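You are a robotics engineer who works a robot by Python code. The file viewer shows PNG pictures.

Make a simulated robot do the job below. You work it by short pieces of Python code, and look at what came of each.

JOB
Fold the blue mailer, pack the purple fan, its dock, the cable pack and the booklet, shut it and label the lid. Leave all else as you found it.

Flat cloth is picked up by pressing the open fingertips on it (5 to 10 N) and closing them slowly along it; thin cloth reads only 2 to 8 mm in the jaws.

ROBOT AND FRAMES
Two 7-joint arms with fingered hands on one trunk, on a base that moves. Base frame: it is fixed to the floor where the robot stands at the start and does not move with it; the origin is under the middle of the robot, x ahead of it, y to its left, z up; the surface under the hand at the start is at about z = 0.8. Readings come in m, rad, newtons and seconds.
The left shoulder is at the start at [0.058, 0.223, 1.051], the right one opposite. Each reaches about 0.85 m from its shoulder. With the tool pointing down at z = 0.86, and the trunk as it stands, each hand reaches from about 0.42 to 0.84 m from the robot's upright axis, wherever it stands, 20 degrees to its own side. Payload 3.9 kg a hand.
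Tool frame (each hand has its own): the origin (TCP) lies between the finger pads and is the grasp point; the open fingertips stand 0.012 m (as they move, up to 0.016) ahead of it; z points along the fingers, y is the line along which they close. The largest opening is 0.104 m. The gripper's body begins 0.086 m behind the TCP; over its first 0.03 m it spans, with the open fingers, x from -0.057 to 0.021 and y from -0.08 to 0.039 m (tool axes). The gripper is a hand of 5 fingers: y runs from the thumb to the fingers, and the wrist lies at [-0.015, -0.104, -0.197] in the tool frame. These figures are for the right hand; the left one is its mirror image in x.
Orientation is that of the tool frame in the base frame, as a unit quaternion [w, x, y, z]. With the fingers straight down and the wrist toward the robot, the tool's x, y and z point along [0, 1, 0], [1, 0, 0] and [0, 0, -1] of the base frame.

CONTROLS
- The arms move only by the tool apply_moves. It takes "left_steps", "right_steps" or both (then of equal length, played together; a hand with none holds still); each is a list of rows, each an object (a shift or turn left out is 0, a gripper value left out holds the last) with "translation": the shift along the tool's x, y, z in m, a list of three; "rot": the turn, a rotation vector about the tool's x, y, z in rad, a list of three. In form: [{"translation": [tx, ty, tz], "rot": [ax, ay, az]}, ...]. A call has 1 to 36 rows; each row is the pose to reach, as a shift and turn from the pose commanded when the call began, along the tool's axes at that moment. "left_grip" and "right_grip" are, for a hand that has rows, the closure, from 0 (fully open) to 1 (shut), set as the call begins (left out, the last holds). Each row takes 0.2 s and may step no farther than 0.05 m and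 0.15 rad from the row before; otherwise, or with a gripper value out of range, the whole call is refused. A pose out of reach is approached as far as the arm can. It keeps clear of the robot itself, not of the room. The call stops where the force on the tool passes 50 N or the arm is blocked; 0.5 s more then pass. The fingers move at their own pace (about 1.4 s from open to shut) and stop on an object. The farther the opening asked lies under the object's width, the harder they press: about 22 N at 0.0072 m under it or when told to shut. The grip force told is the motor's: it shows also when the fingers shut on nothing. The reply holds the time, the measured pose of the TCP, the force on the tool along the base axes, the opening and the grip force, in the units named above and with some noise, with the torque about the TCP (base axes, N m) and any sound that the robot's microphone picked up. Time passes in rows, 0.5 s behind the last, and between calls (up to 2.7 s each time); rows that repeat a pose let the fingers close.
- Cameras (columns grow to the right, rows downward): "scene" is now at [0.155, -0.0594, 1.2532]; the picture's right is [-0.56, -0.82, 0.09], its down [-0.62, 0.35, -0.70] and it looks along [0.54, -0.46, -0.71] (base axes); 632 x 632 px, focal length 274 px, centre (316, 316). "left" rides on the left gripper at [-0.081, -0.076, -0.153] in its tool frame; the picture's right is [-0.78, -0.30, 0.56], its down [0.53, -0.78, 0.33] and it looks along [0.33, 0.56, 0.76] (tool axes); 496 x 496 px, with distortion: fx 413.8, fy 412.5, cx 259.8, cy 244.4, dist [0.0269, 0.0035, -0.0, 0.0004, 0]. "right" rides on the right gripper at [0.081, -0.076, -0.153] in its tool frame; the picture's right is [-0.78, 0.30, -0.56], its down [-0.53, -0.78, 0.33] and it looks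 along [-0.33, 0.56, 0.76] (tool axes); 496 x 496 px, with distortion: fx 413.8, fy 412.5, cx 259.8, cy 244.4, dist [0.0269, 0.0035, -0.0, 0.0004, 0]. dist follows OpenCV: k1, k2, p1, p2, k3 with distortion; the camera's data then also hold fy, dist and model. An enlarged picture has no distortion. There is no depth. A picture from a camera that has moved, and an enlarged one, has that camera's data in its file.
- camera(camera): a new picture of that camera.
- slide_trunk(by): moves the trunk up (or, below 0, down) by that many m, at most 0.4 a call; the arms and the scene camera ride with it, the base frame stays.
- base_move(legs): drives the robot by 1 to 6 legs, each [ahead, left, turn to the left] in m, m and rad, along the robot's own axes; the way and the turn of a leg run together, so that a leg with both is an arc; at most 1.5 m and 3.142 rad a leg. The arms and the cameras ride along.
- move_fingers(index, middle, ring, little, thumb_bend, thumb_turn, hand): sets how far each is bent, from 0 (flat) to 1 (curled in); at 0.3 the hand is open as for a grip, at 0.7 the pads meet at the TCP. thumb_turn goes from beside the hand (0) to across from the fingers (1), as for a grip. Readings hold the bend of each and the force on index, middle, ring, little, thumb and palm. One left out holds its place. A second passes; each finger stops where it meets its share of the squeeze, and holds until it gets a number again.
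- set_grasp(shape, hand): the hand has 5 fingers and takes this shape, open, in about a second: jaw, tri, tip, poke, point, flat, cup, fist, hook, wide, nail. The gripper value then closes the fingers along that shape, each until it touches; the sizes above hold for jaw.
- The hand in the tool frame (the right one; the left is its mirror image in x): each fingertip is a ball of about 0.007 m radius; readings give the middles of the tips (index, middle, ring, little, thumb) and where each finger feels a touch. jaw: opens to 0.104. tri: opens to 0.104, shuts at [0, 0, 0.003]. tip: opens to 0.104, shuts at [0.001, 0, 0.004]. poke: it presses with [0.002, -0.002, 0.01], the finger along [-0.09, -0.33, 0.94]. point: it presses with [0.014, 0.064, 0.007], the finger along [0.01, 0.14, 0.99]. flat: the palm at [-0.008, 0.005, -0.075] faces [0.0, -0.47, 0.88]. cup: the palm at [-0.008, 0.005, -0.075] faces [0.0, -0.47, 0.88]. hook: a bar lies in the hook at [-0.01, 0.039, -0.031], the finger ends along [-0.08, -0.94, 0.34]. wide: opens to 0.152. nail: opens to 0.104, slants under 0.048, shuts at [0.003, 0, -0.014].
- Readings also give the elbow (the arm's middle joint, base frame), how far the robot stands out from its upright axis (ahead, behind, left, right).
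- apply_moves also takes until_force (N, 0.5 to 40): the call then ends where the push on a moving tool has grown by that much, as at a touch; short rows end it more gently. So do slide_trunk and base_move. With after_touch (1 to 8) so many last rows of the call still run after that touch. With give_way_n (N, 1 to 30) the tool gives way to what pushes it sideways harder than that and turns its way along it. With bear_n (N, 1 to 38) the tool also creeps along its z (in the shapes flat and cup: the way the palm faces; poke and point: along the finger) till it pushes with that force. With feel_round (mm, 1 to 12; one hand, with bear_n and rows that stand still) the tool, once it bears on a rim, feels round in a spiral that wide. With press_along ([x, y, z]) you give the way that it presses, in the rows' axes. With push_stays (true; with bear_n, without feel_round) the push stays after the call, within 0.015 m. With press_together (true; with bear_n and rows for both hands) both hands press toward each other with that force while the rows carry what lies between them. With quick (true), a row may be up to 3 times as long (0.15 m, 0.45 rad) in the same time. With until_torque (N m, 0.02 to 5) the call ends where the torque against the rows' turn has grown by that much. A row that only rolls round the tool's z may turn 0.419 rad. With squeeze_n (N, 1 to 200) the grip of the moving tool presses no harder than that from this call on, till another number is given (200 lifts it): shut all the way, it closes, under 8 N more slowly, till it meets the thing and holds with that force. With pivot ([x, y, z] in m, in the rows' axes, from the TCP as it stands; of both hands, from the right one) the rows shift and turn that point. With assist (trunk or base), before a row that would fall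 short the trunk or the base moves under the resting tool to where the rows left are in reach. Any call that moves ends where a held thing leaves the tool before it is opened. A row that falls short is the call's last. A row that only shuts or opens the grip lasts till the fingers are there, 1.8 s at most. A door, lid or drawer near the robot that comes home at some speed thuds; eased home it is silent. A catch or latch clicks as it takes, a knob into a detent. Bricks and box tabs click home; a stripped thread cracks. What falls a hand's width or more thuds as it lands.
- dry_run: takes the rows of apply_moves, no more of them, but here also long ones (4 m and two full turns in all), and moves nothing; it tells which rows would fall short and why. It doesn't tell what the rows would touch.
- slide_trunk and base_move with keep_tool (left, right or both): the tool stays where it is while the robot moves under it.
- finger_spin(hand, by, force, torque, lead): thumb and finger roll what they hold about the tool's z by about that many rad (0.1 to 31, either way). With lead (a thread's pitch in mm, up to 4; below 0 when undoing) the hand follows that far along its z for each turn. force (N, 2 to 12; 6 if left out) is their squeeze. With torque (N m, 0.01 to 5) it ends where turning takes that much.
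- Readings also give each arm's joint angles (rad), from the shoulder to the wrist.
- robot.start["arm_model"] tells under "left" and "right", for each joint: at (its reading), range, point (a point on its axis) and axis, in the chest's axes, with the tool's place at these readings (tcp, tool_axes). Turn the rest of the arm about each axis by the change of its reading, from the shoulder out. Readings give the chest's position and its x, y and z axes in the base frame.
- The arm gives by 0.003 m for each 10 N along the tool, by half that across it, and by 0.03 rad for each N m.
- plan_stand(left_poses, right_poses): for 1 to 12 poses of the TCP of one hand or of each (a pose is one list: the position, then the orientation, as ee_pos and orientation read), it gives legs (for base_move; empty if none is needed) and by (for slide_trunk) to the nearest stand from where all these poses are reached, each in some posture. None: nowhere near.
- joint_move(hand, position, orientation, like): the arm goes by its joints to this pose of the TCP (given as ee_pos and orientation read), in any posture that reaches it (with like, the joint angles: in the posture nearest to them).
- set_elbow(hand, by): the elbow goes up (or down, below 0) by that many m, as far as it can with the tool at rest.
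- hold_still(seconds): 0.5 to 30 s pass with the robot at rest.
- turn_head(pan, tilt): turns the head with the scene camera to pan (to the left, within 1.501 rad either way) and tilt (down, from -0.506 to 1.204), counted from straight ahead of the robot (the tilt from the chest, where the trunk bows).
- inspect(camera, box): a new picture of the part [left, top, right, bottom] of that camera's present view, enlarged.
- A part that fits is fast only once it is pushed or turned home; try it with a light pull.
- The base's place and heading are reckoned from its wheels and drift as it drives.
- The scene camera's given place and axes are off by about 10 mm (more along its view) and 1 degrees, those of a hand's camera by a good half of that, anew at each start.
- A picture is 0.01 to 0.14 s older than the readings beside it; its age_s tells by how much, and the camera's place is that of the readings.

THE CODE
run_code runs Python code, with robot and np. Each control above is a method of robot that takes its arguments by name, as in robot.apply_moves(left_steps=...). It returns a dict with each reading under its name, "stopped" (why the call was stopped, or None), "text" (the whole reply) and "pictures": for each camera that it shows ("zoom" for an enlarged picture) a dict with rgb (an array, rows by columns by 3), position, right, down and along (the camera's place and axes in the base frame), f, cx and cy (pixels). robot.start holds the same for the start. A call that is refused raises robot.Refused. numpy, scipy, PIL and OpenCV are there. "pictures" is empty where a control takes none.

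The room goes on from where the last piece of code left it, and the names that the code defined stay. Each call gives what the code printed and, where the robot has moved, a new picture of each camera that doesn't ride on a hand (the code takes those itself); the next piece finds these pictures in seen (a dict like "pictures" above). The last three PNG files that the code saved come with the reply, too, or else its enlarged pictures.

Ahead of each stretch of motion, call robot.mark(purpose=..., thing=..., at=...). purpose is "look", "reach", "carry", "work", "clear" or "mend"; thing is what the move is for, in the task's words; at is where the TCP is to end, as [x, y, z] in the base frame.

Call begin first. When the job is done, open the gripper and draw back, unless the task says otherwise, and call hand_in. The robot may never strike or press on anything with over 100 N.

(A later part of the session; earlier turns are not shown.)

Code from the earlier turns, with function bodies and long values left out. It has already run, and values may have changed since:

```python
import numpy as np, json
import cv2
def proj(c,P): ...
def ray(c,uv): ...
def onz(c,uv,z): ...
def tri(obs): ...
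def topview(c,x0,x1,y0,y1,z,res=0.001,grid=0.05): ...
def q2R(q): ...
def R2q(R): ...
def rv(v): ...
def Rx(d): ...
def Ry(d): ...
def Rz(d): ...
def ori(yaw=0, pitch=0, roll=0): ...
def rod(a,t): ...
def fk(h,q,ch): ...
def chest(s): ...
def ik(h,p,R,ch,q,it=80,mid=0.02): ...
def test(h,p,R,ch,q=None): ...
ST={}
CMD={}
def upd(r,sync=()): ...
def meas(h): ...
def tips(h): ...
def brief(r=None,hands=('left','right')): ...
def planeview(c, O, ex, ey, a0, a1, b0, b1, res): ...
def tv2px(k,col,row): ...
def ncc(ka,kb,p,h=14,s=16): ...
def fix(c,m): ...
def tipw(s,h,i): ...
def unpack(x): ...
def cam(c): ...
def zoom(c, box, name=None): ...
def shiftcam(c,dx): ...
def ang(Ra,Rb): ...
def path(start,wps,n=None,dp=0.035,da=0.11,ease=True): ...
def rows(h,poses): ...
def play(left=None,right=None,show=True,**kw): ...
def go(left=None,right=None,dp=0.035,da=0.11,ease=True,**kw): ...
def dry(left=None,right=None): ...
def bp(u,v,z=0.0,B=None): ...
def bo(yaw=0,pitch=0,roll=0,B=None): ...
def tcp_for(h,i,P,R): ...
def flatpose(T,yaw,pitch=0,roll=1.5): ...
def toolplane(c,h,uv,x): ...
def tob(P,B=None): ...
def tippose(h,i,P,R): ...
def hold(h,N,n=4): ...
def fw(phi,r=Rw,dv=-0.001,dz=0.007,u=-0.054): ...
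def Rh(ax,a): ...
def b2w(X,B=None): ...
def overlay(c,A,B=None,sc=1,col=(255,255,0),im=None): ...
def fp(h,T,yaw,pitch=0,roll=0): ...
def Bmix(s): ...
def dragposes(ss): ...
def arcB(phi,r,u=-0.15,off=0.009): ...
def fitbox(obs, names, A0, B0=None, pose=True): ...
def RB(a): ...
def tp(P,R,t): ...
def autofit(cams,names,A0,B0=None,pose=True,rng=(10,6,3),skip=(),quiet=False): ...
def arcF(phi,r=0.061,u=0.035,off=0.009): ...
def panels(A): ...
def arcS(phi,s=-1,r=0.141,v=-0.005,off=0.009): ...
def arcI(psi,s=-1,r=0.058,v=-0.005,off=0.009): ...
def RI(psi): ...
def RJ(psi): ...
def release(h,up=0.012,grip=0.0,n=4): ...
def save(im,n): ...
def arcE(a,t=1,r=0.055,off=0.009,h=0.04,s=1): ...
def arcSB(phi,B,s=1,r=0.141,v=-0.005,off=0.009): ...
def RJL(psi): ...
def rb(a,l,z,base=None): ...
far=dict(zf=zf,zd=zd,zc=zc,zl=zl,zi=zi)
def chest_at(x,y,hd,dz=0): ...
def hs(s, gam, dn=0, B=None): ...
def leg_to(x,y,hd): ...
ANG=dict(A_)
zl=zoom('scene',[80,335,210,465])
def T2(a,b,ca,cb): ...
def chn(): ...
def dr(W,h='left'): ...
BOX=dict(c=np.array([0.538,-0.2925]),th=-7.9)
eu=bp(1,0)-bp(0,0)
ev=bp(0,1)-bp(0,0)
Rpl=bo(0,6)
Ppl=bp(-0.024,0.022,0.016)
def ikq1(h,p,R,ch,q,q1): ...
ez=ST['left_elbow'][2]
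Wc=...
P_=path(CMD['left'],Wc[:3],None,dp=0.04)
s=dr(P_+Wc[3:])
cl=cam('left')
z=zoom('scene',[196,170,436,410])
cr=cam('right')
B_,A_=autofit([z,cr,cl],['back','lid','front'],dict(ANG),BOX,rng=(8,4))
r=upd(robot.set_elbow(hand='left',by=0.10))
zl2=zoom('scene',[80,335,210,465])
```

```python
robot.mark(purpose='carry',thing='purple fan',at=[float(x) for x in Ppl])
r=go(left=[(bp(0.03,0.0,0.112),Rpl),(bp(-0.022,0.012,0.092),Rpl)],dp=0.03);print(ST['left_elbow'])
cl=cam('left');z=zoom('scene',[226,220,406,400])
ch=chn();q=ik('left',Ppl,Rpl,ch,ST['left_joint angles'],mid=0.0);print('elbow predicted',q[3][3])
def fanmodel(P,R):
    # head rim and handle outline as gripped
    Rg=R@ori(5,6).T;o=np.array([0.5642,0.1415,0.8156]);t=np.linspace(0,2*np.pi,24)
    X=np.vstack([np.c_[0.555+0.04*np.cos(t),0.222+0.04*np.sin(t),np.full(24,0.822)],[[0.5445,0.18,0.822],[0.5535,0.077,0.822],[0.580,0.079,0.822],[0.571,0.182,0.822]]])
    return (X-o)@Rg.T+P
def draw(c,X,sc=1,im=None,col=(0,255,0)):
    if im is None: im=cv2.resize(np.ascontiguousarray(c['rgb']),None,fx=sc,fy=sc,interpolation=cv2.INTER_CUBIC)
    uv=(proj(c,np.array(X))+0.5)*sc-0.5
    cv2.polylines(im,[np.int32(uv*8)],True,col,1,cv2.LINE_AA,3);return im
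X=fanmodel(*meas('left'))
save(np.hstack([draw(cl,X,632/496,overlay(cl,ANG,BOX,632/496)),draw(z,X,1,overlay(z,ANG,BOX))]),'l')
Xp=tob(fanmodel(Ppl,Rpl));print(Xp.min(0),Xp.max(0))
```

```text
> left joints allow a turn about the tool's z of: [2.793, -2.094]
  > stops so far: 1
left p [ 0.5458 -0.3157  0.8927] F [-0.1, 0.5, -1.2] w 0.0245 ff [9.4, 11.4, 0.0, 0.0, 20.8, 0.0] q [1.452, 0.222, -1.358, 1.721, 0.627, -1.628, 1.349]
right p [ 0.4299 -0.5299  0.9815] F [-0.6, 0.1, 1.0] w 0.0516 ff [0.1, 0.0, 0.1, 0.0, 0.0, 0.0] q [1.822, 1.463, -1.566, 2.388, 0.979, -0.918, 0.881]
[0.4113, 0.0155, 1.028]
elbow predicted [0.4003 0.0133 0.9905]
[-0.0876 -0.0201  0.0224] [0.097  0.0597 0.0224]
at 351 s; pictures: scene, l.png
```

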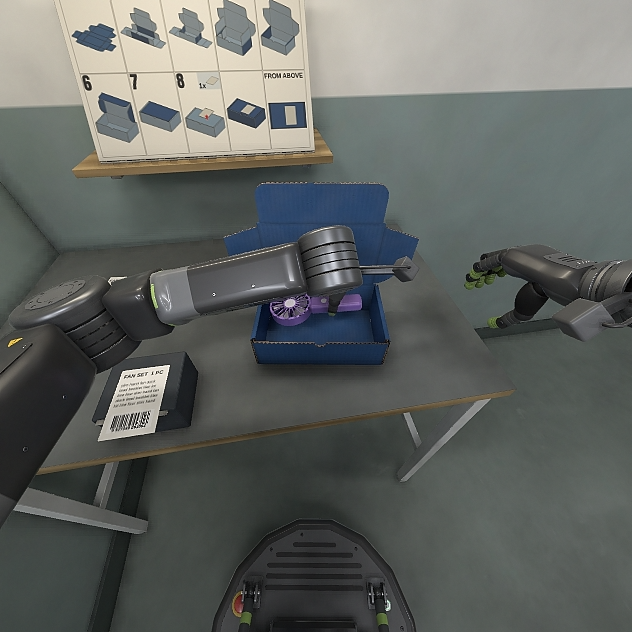

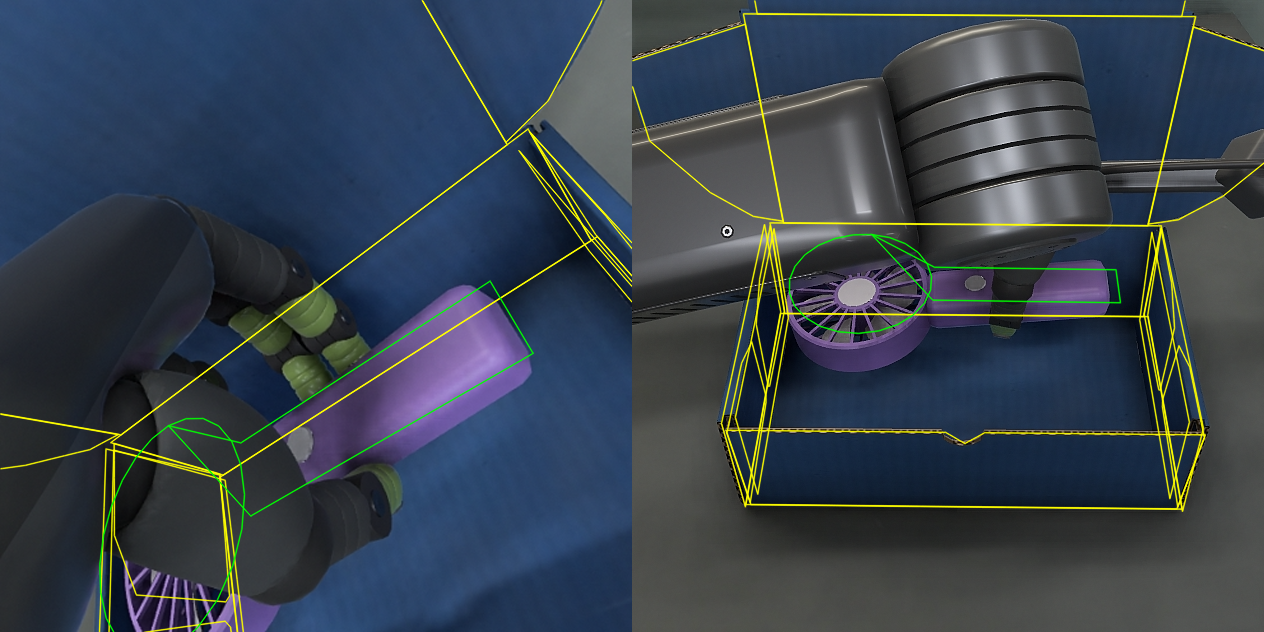

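```python
Ppl=bp(-0.025,0.025,0.0155)
r=go(left=[(bp(-0.024,0.021,0.055),Rpl),(bp(-0.025,0.025,0.024),Rpl)],dp=0.022,show=False)
r=play(left=[(bp(-0.025,0.025,h),Rpl) for h in (0.02,0.0165,0.0135)],until_force=2.5)
print(tob(meas('left')[0]),ST['left_elbow'])
robot.mark(purpose='clear',thing='purple fan',at=[float(x) for x in bp(0.0,0.0,0.13)])
p_,R_=CMD['left']
r=play(left=[(p_,R_)]*2+path(CMD['left'],[(p_+[0,0,0.035]-ev*0.004,R_),(bp(-0.015,0.005,0.10),R_),(bp(0.06,-0.015,0.135),bo(3,5)),(np.array([0.50,-0.03,0.955]),ori(3,3))],None,dp=0.035),left_grip=0.55)
print(ST['left_elbow'])
cl=cam('left');z=zoom('scene',[226,220,406,400])
save(np.hstack([cv2.resize(cl['rgb'],(632,632)),overlay(z,ANG,BOX)]),'l')
```

```text
STOPPED: stopped in row 3 (left hand): the force on the tool changed by as much as was asked; the commanded pose now lies on the row's line, as far along as the tool got
  > left joints allow a turn about the tool's z of: [2.618, -1.745]
  > stops so far: 1
  > stopped in row 3 (left hand): the force on the tool changed by as much as was asked; the commanded pose now lies on the row's line, as far along as the tool got
left p [ 0.5563 -0.3192  0.8175] F [0.1, -0.1, 0.3] w 0.0245 ff [9.3, 12.0, 0.0, 0.0, 21.2, 0.1] q [1.347, 0.211, -1.445, 1.63, 0.513, -1.496, 1.375]
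right p [ 0.43   -0.5299  0.9813] F [0.1, 1.2, 0.2] w 0.0516 ff [0.1, 0.1, 0.1, 0.0, 0.1, 0.0] q [1.826, 1.463, -1.562, 2.388, 0.984, -0.922, 0.878]
[[-0.0239  0.0218  0.0147]] [0.3994, 0.0126, 0.9895]
  > left joints allow a turn about the tool's z of: [4.014, -1.745]
  > stops so far: 1
left p [ 0.4997 -0.026   0.9542] F [0.2, -0.7, -1.0] w 0.0473 ff [0.0, 0.0, 0.0, 0.1, 0.0, 0.0] q [1.4, 1.072, -1.052, 2.288, 0.962, -1.667, 1.241]
right p [ 0.43   -0.5286  0.981 ] F [-0.2, 0.3, -0.1] w 0.0516 ff [0.0, 0.0, 0.0, 0.0, 0.0, 0.0] q [1.822, 1.464, -1.566, 2.386, 0.981, -0.916, 0.878]
[0.2938, 0.2553, 1.0609]
at 359 s; pictures: scene, l.png
```

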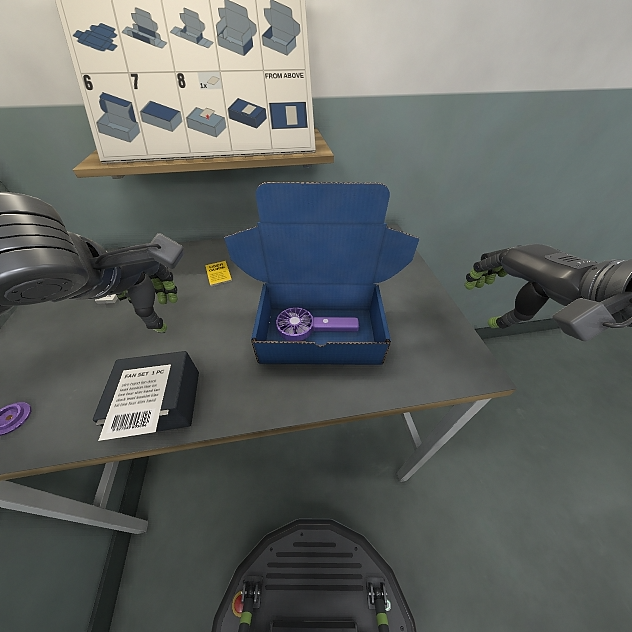

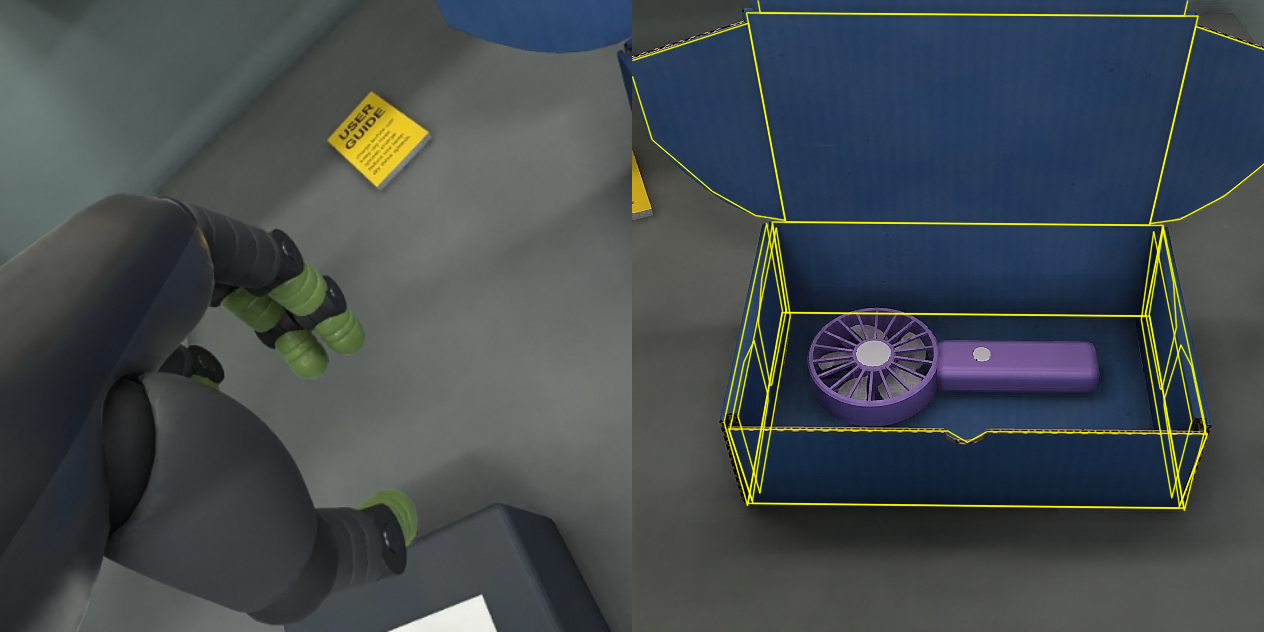

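```python
zd=zoom('scene',[0,385,64,449])
t1=topview(zd,0.37,0.48,0.20,0.32,0.806,0.0002,0.01*5);t2=topview(zd,0.37,0.48,0.20,0.32,0.817,0.0002,0.05)
t3=topview(far['zd'],0.37,0.48,0.20,0.32,0.806,0.0002,0.05);t4=topview(far['zd'],0.37,0.48,0.20,0.32,0.817,0.0002,0.05)
save(np.vstack([np.hstack([t1,t2]),np.hstack([t3,t4])]),'t')
def boxtop(c,h,res=0.0003):
    im=planeview(c,bp(0,0,h),eu,ev,-0.135,0.135,-0.09,0.09,res)
    for u in np.arange(-0.12,0.121,0.02):
        x=int((0.135-u)/res);cv2.putText(im,'%d'%round(u*1000),(x-12,12),0,0.35,(255,255,0),1)
        for v in np.arange(-0.08,0.081,0.02): cv2.drawMarker(im,(x,int((0.09-v)/res)),(255,255,0),cv2.MARKER_CROSS,5,1)
    for v in np.arange(-0.08,0.081,0.02): cv2.putText(im,'%d'%round(v*1000),(2,int((0.09-v)/res)+4),0,0.35,(255,255,0),1)
    return im
save(boxtop(z,0.022),'b')
ch=chn()
for yw in (10,30,50):
    q=np.array(ST['left_joint angles'])
    for p_,R_ in path(CMD['left'],[(np.array([0.46,0.17,0.93]),ori(yw*0.7,2)),(np.array([0.422,0.258,0.87]),ori(yw,0)),(np.array([0.422,0.258,0.818]),ori(yw,0))],12):
        q,e1,e2,ps=ik('left',p_,R_,ch,q,it=20,mid=0.0)
    print(yw,np.round(q,2),np.round(ps[3],3))
```

```text
10 [ 1.15  1.92 -1.47  2.11  0.97 -0.63  0.88] [0.053 0.329 1.144]
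30 [ 1.12  1.86 -1.42  2.19  0.76 -0.92  1.38] [0.071 0.332 1.138]
50 [ 1.08  1.76 -1.35  2.2   0.75 -1.24  1.72] [0.101 0.334 1.123]
at 359 s; pictures: t.png, b.png
```

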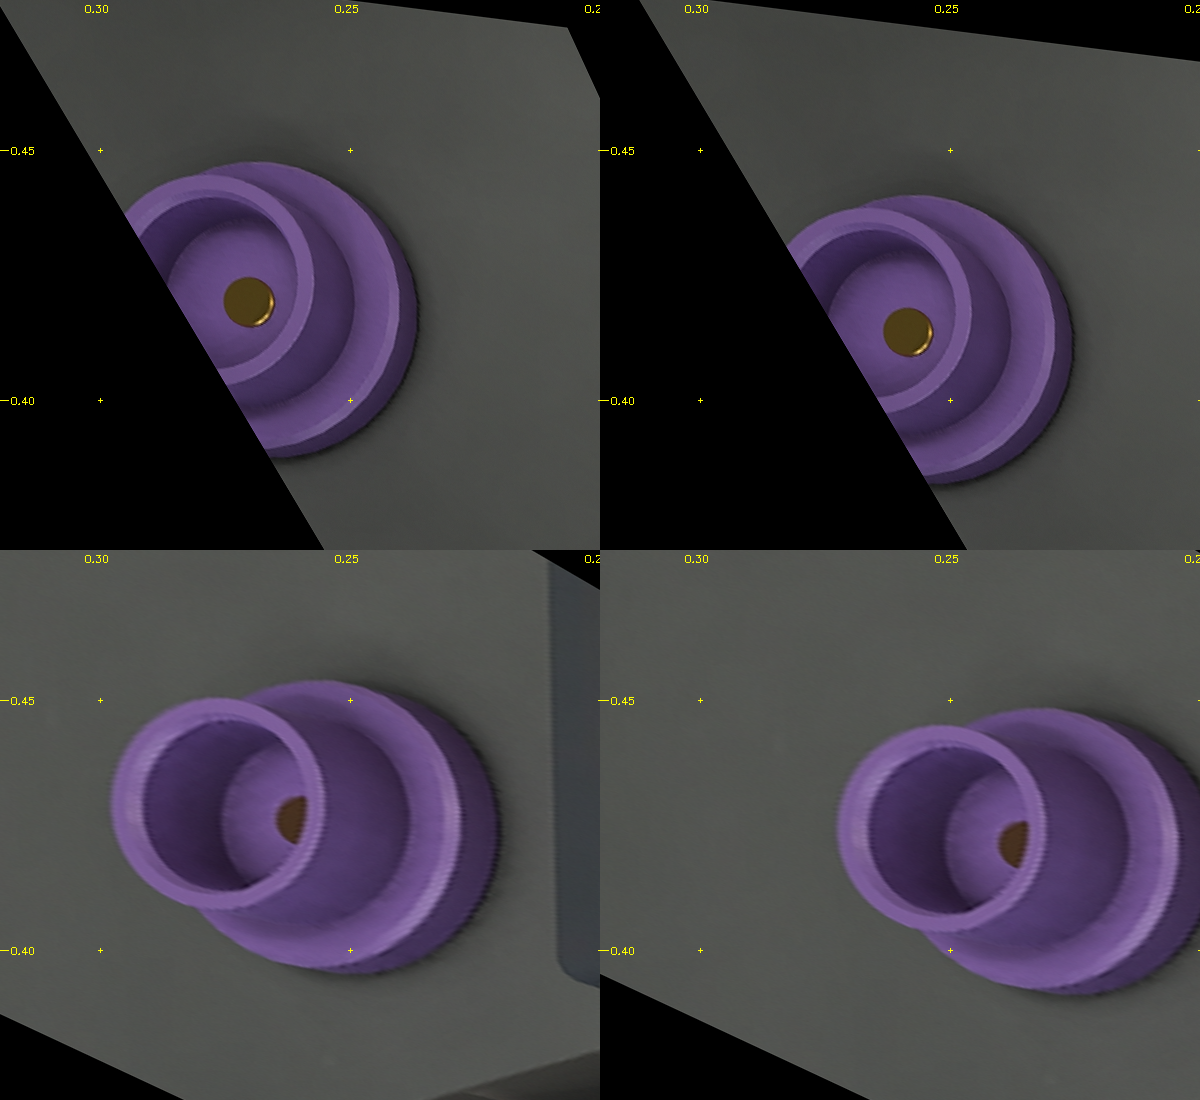

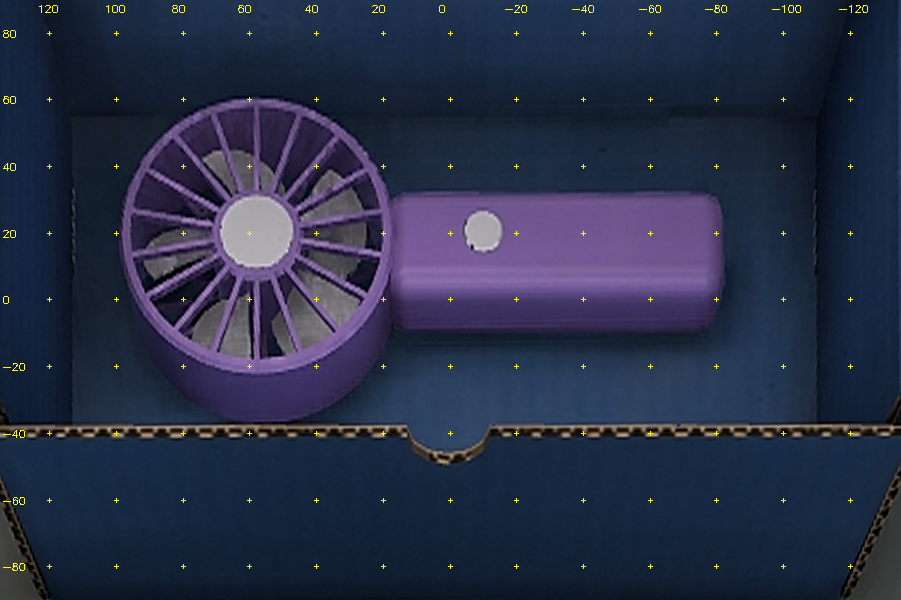

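```python
Pd=np.array([0.4195,0.2695,0.8175]);Rd=ori(45,0)
W=[(np.array([0.465,0.16,0.935]),ori(28,2)),(Pd+[0.002,-0.008,0.05],Rd)]
P_=path(CMD['left'],W,None,dp=0.035);print(dr(P_+[(Pd,Rd)]))
robot.mark(purpose='reach',thing='dock of the fan',at=[float(x) for x in Pd])
r=play(left=P_,left_grip=0.45);print(ST['left_elbow'],meas('left')[0]-CMD['left'][0])
cl=cam('left')
save(np.hstack([cv2.resize(cl['rgb'],(550,550)),topview(cl,0.37,0.48,0.21,0.33,0.806,0.0002,0.05),topview(cl,0.37,0.48,0.21,0.33,0.8145,0.0002,0.05)]),'t')
```

```text
every row is in reach
  > left joints allow a turn about the tool's z of: [4.014, -1.047]
  > stops so far: 1
left p [0.4233 0.2621 0.866 ] F [-0.1, 0.1, 0.4] w 0.0564 ff [0.0, 0.0, 0.0, 0.0, 0.1, 0.0] q [1.157, 1.845, -1.258, 2.217, 0.895, -1.22, 1.511]
right p [ 0.4281 -0.5271  0.9818] F [0.3, 0.4, 0.0] w 0.0516 ff [0.0, 0.0, 0.0, 0.0, 0.0, 0.0] q [1.824, 1.464, -1.564, 2.386, 0.984, -0.918, 0.876]
[0.0739, 0.3299, 1.138] [ 0.0018  0.0006 -0.0015]
at 362 s; pictures: scene, t.png
```

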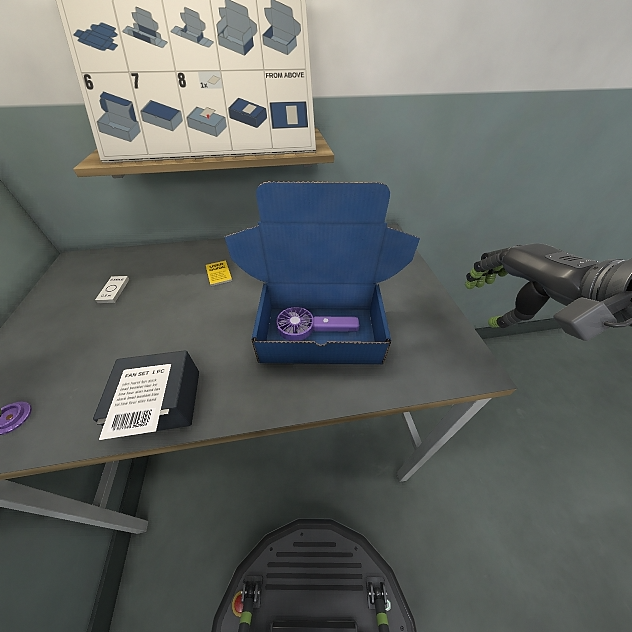

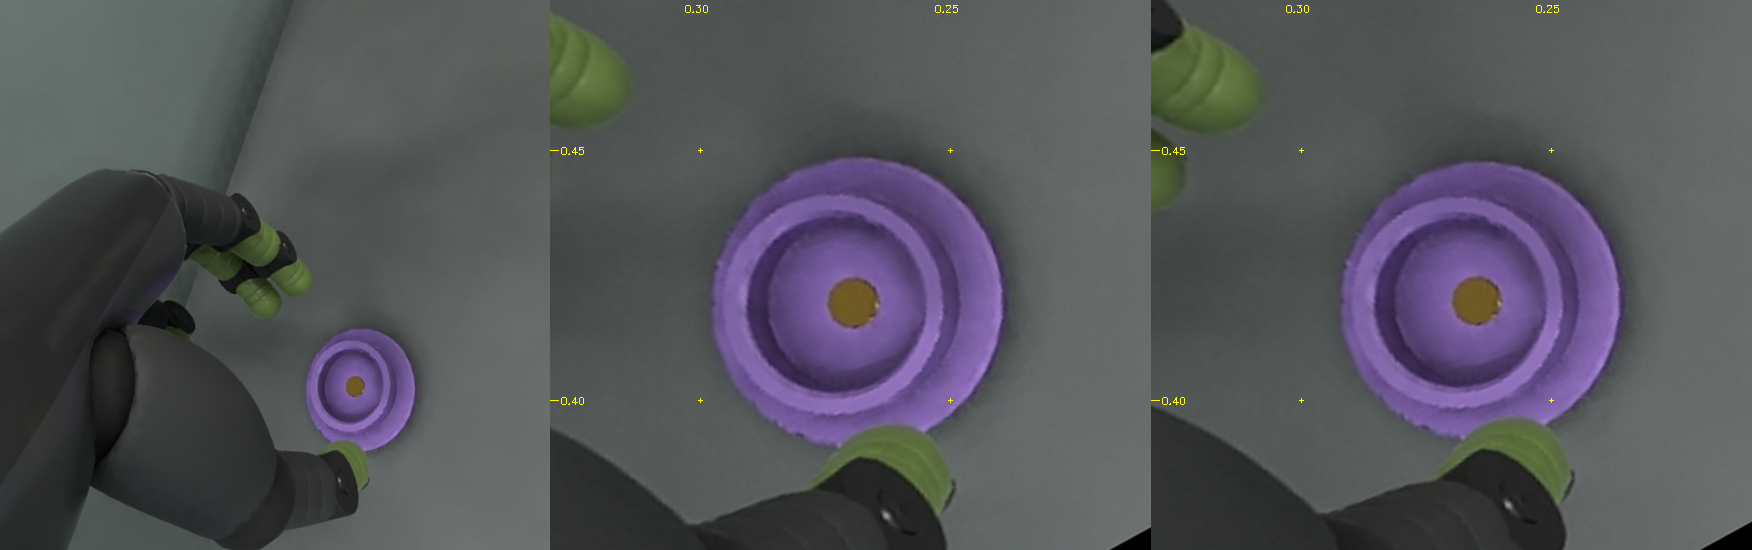

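```python
CMD['left']=meas('left');Pd=np.array([0.4197,0.2687,0.8172])
r=go(left=[(Pd+[0,0,0.018],Rd),(Pd,Rd)],dp=0.018,left_grip=0.5,show=False);print(meas('left')[0],tips('left')[[0,1,4]])
r=play(left=[CMD['left']],left_grip=1.0,squeeze_n=14)
print(ST['left_touch'],tips('left')[[0,1,4]])
if 0.033<ST['left_gripper_width']<0.06:
    robot.mark(purpose='carry',thing='dock of the fan',at=[float(x) for x in bp(-0.052,-0.03,0.017)])
    W=[(Pd+[0.003,-0.003,0.045],Rd),(np.array([0.465,0.19,0.925]),ori(25,0)),(np.array([0.505,0.07,0.935]),ori(2,0))]
    r=go(left=W,dp=0.035);print(ST['left_elbow'])
cl=cam('left');save(cv2.resize(cl['rgb'],(744,744)),'l')
```

```text
[0.4161 0.2672 0.8161] [[0.4451 0.2827 0.8122]
 [0.4339 0.2972 0.8117]
 [0.3917 0.2428 0.8125]]
  > left joints allow a turn about the tool's z of: [0.698, -1.745]
  > stops so far: 1
left p [0.4161 0.2668 0.8161] F [-0.8, -1.0, 3.5] w 0.0383 ff [8.1, 6.2, 0.1, 0.0, 11.0, 0.0] q [1.086, 1.813, -1.374, 2.19, 0.75, -1.117, 1.627]
right p [ 0.4279 -0.5273  0.9819] F [0.6, -0.5, -0.5] w 0.0516 ff [0.0, 0.0, 0.0, 0.0, 0.0, 0.0] q [1.824, 1.464, -1.564, 2.386, 0.984, -0.918, 0.876]
[[-0.0085, 0.0276, 0.0069], [0.0072, 0.0252, 0.0041], None, None, [0.0003, -0.0162, 0.0037]] [[0.4431 0.2807 0.8128]
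 [0.4302 0.2939 0.8127]
 [0.4013 0.2516 0.8127]]
STOPPED: stopped in row 6 (left hand): the held thing left the tool; the commanded pose is now the measured one
  > left joints allow a turn about the tool's z of: [3.84, -0.873]
  > stops so far: 1
  > stopped in row 6 (left hand): the held thing left the tool; the commanded pose is now the measured one
left p [0.4444 0.2309 0.9034] F [-0.4, 0.6, 0.4] w 0.0127 ff [0.0, 0.1, 0.1, 0.0, 0.0, 0.0] q [1.18, 1.805, -1.108, 2.217, 1.028, -1.25, 1.281]
right p [ 0.4267 -0.5273  0.9834] F [0.0, 0.0, -0.7] w 0.0516 ff [0.0, 0.0, 0.1, 0.0, 0.0, 0.0] q [1.831, 1.466, -1.559, 2.386, 0.995, -0.923, 0.873]
[0.0824, 0.3324, 1.13]
at 367 s; pictures: scene, l.png
```

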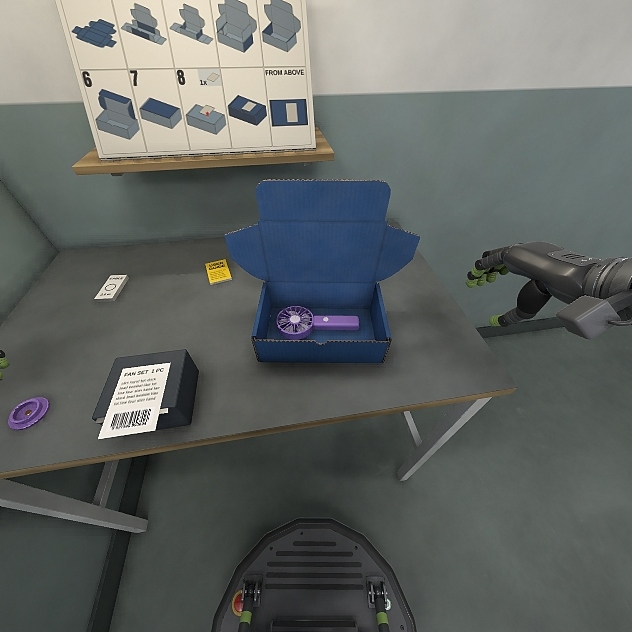

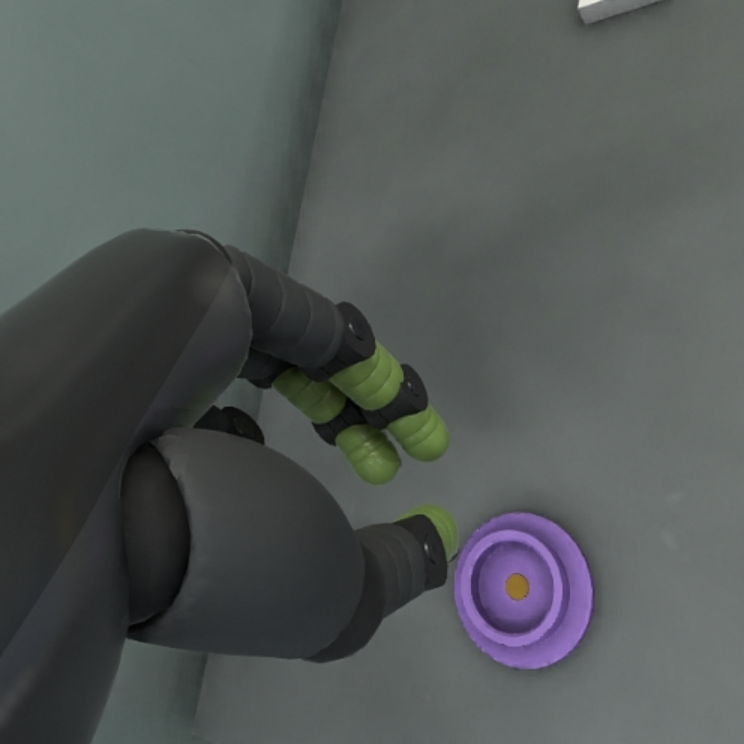

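```python
zd=zoom('scene',[0,382,64,446]);ld=zoom('left',[290,330,410,450])
robot.mark(purpose='mend',thing='dock of the fan (grip anew)',at=[0.425,0.25,0.80])
save(np.vstack([np.hstack([topview(zd,0.37,0.48,0.19,0.31,0.8055,0.0002,0.05),topview(zd,0.37,0.48,0.19,0.31,0.8135,0.0002,0.05)]),np.hstack([topview(ld,0.37,0.48,0.19,0.31,0.8055,0.0002,0.05),topview(ld,0.37,0.48,0.19,0.31,0.8135,0.0002,0.05)])]),'t')
save(zd['rgb'],'z')
r=upd(robot.set_grasp(shape='nail',hand='left'));print(ST['left_fingertips'],ST['left_gripper_width'])
```

```text
[[-0.0008, 0.0574, 0.0032], [0.0096, -0.0052, -0.045], [0.0255, -0.0074, -0.0553], [0.0362, -0.0075, -0.0624], [0.0, -0.0552, 0.0023]] 0.0912
at 368 s; pictures: scene, t.png, z.png
```

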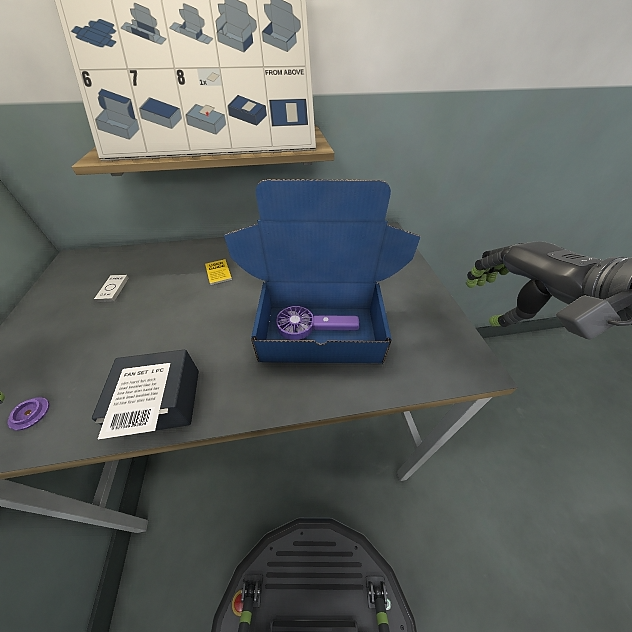

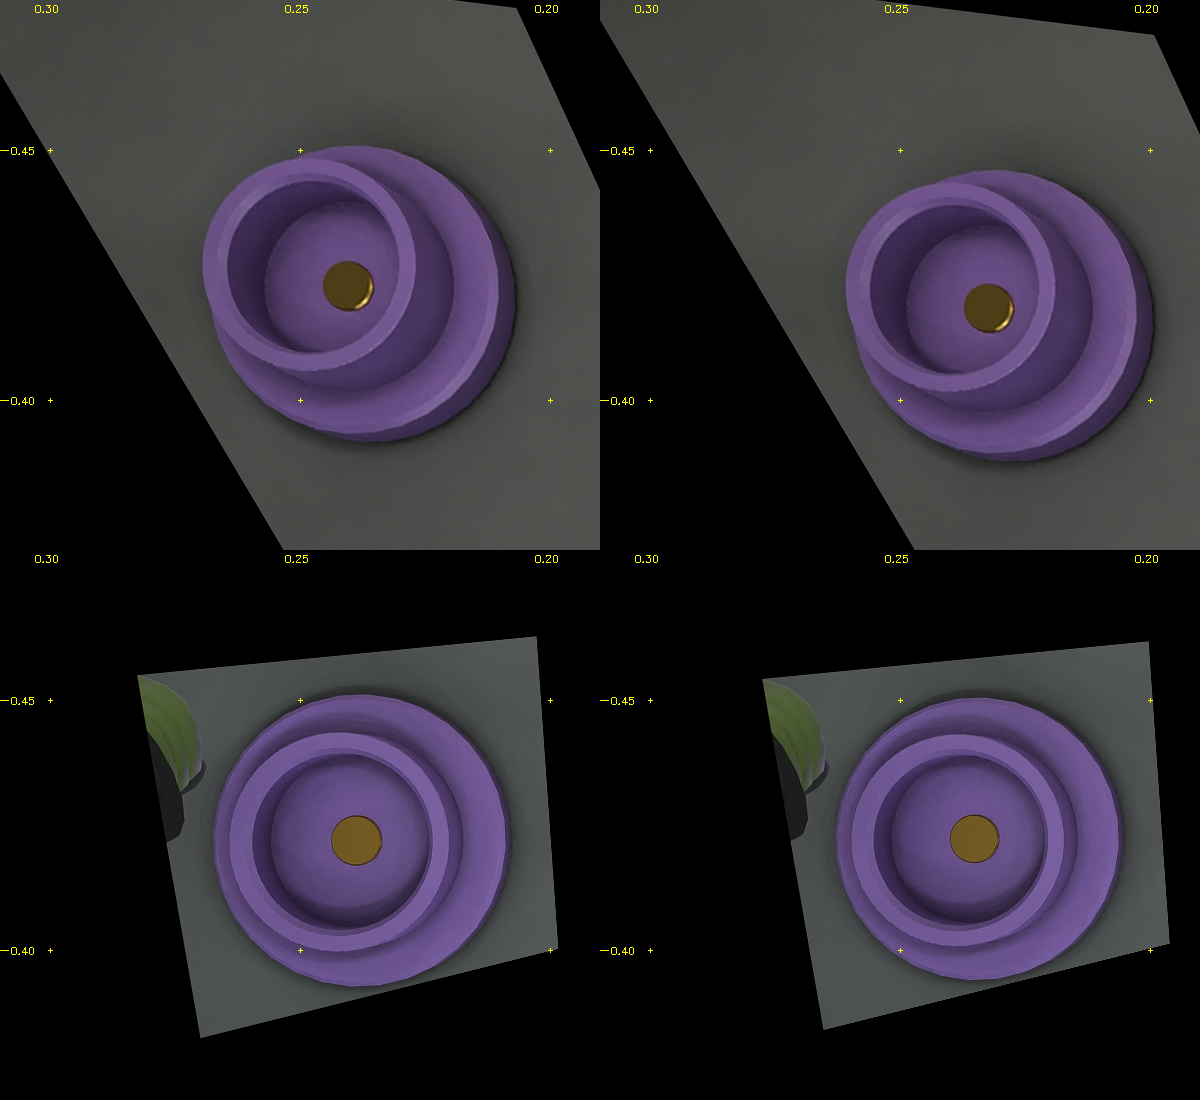

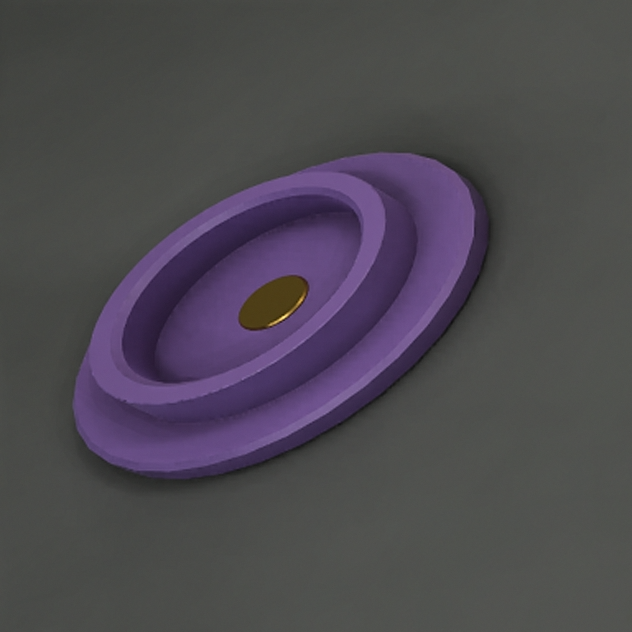

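```python
CMD['left']=meas('left');Cd=np.array([0.4222,0.2385,0]);Rd=ori(38,0)
r=go(left=[(Cd+[0,0,0.86],Rd),(Cd+[0,0,0.822],Rd)],dp=0.02,left_grip=0.51,squeeze_n=200)
print(ST['left_fingertips'],ST['left_bend'],tips('left')[[0,4]])
cl=cam('left');lz=zoom('left',[130,150,430,450]);zd=zoom('scene',[0,365,80,445])
save(np.hstack([cv2.resize(lz['rgb'],(632,632)),zd['rgb']]),'z')
```

```text
> left joints allow a turn about the tool's z of: [0.698, -1.745]
  > stops so far: 1
left p [0.4233 0.238  0.8235] F [-0.1, 0.2, 0.0] w 0.0516 ff [0.1, 0.0, 0.1, 0.1, 0.0, 0.0] q [1.059, 1.805, -1.312, 2.244, 0.759, -1.108, 1.56]
right p [ 0.4286 -0.5281  0.983 ] F [0.7, -0.3, -0.2] w 0.0516 ff [0.1, 0.0, 0.1, 0.0, 0.0, 0.0] q [1.831, 1.466, -1.559, 2.388, 0.995, -0.923, 0.873]
[[-0.0007, 0.0314, -0.0119], [0.0085, -0.0041, -0.0471], [0.0253, -0.0069, -0.055], [0.0362, -0.0075, -0.0624], [-0.0003, -0.0329, -0.0114]] [0.58, 0.93, 0.95, 0.96, 0.38, 1.0] [[0.4486 0.2567 0.8353]
 [0.3975 0.2176 0.835 ]]
at 372 s; pictures: scene, z.png
```

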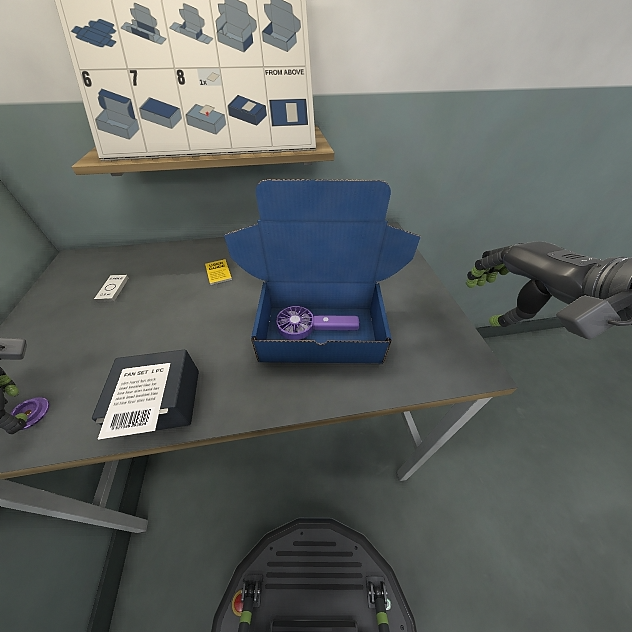

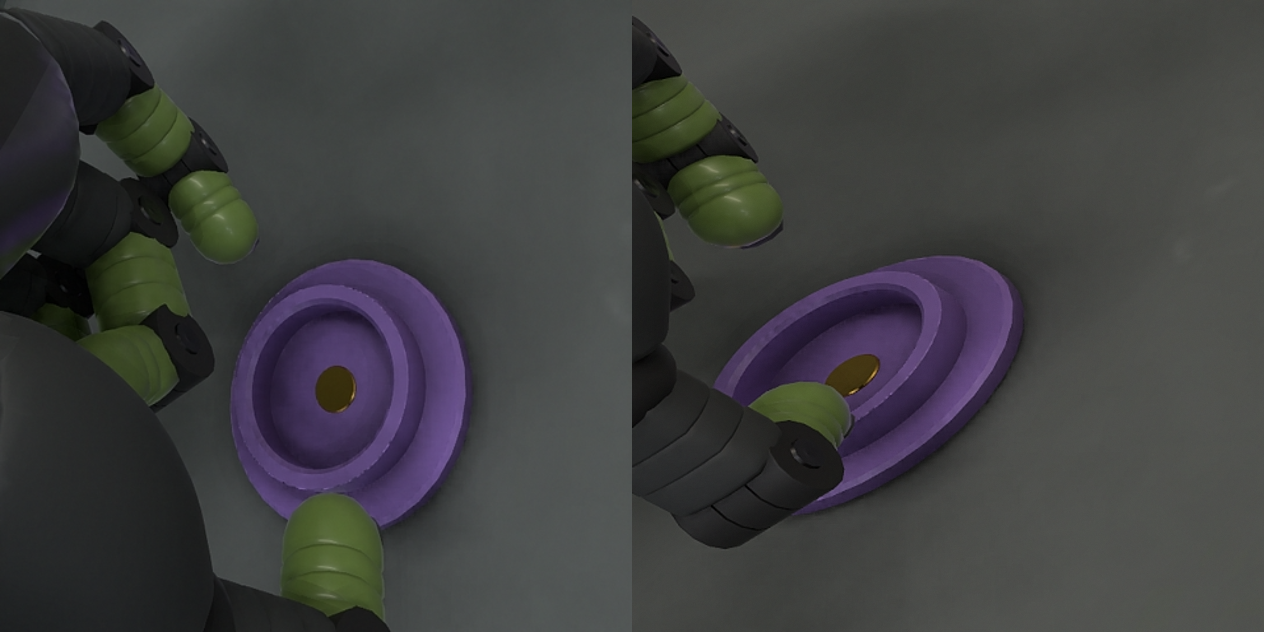

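```python
p_,R_=CMD['left'];p_=p_+[-0.0008,0.0013,0]
r=play(left=[(p_+[0,0,-d],R_) for d in (0.005,0.011,0.017,0.021)],left_grip=0.555,show=False)
print(meas('left')[0],tips('left')[[0,4]],ST['left_force'],ST['left_gripper_width'])
r=play(left=[CMD['left']]*3,bear_n=3)
print(tips('left')[[0,4]],ST['left_touch'])
r=play(left=[CMD['left']]*4,left_grip=1.0,squeeze_n=7,bear_n=3)
print(tips('left')[[0,4]],ST['left_touch'],ST['left_fingertips'],ST['left_grasp_force'])
lz=zoom('left',[130,150,430,450]);zd=zoom('scene',[0,375,80,455])
save(np.hstack([cv2.resize(lz['rgb'],(632,632)),zd['rgb']]),'z')
```

```text
[0.4206 0.2392 0.7997] [[0.4451 0.256  0.8135]
 [0.396  0.2186 0.8149]] [-0.6, 0.3, -0.3] 0.0464
  > left joints allow a turn about the tool's z of: [0.698, -1.745]
  > stops so far: 1
left p [0.4215 0.2397 0.7976] F [0.1, -0.1, 3.1] w 0.0467 ff [3.0, 0.1, 0.0, 0.1, 0.3, 0.0] q [1.023, 1.777, -1.368, 2.22, 0.67, -1.063, 1.628]
right p [ 0.4284 -0.5284  0.9829] F [0.3, -0.3, 0.7] w 0.0516 ff [0.0, 0.1, 0.1, 0.0, 0.1, 0.0] q [1.831, 1.466, -1.559, 2.386, 0.993, -0.923, 0.873]
[[0.4459 0.2565 0.8115]
 [0.3969 0.219  0.8127]] [[-0.0035, 0.0267, -0.0071], None, None, None, None]
  > left joints allow a turn about the tool's z of: [0.698, -1.745]
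  > stops so far: 1
left p [0.4216 0.2391 0.7981] F [0.7, 1.0, 1.8] w 0.0384 ff [8.1, 0.0, 0.0, 0.0, 5.8, 0.1] q [1.023, 1.777, -1.368, 2.22, 0.672, -1.063, 1.628]
right p [ 0.4285 -0.5281  0.983 ] F [0.0, -0.2, 0.5] w 0.0516 ff [0.0, 0.0, 0.0, 0.1, 0.0, 0.0] q [1.831, 1.466, -1.559, 2.388, 0.995, -0.923, 0.873]
[[0.4437 0.2541 0.8124]
 [0.4018 0.2227 0.8128]] [[-0.0024, 0.0221, -0.0125], None, None, None, [-0.0017, -0.0213, -0.0138]] [[-0.0017, 0.0266, -0.0144], [0.0087, -0.0047, -0.0549], [0.0245, -0.0069, -0.0621], [0.0362, -0.008, -0.0689], [-0.0008, -0.0257, -0.0146]] 6.9
at 375 s; pictures: scene, z.png
```

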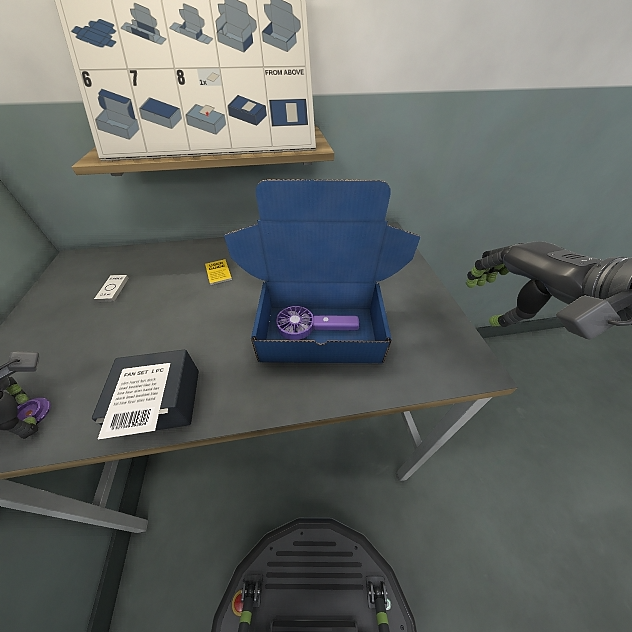

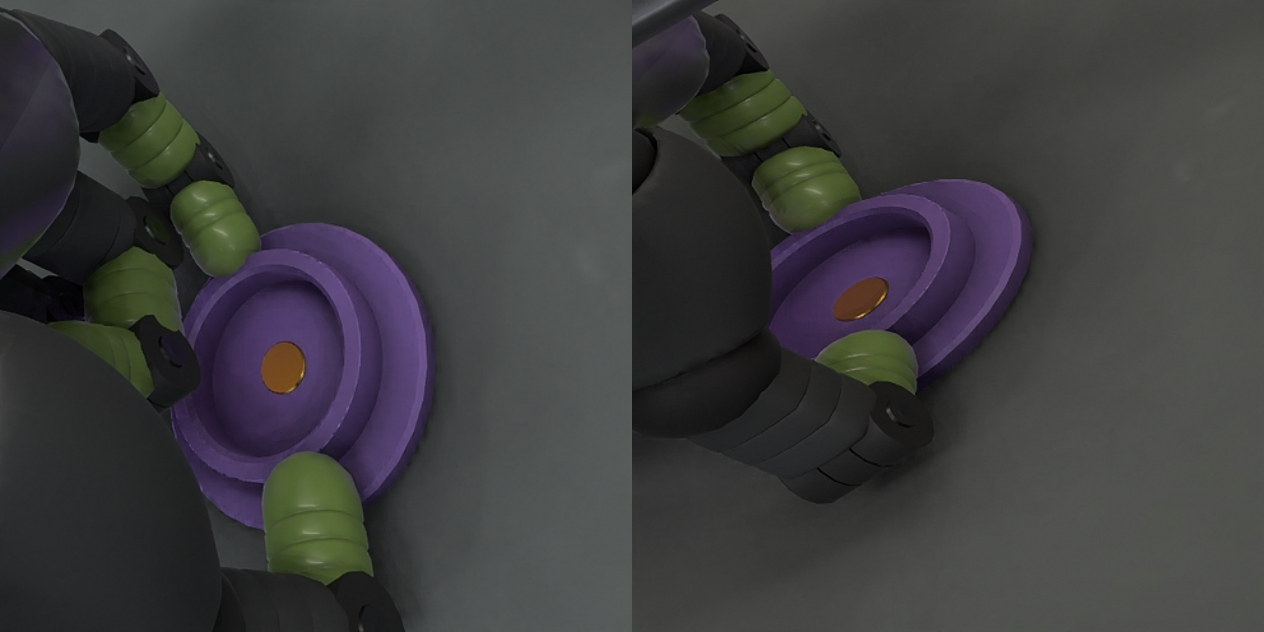

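```python
p_,R_=CMD['left']
robot.mark(purpose='carry',thing='dock of the fan',at=[float(x) for x in bp(-0.052,-0.03,0.0)])
r=play(left=[(p_+[0,0,d],R_) for d in (0.004,0.01,0.018,0.026)])
print(tips('left')[[0,4]],ST['left_touch'],ST['left_fingertips'],ST['left_grasp_force'])
lz=zoom('left',[130,150,430,450]);zd=zoom('scene',[0,365,80,445])
save(np.hstack([cv2.resize(lz['rgb'],(632,632)),zd['rgb']]),'z')
```

```text
> left joints allow a turn about the tool's z of: [0.698, -1.745]
  > stops so far: 1
left p [0.4222 0.2392 0.8249] F [0.3, -0.4, -0.6] w 0.0379 ff [6.1, 0.0, 0.1, 0.1, 6.0, 0.1] q [1.049, 1.813, -1.306, 2.243, 0.761, -1.098, 1.56]
right p [ 0.4285 -0.5281  0.9831] F [0.3, -0.3, -0.1] w 0.0516 ff [0.1, 0.0, 0.0, 0.0, 0.0, 0.1] q [1.831, 1.466, -1.559, 2.388, 0.995, -0.923, 0.873]
[[0.4445 0.2541 0.839 ]
 [0.4031 0.2216 0.84  ]] [[-0.0026, 0.021, -0.014], None, None, None, [-0.0012, -0.0212, -0.0146]] [[-0.0019, 0.0267, -0.0142], [0.0096, -0.0031, -0.0584], [0.025, -0.0042, -0.0665], [0.0373, -0.0061, -0.0709], [-0.0021, -0.0259, -0.015]] 7.4
at 377 s; pictures: scene, z.png
```

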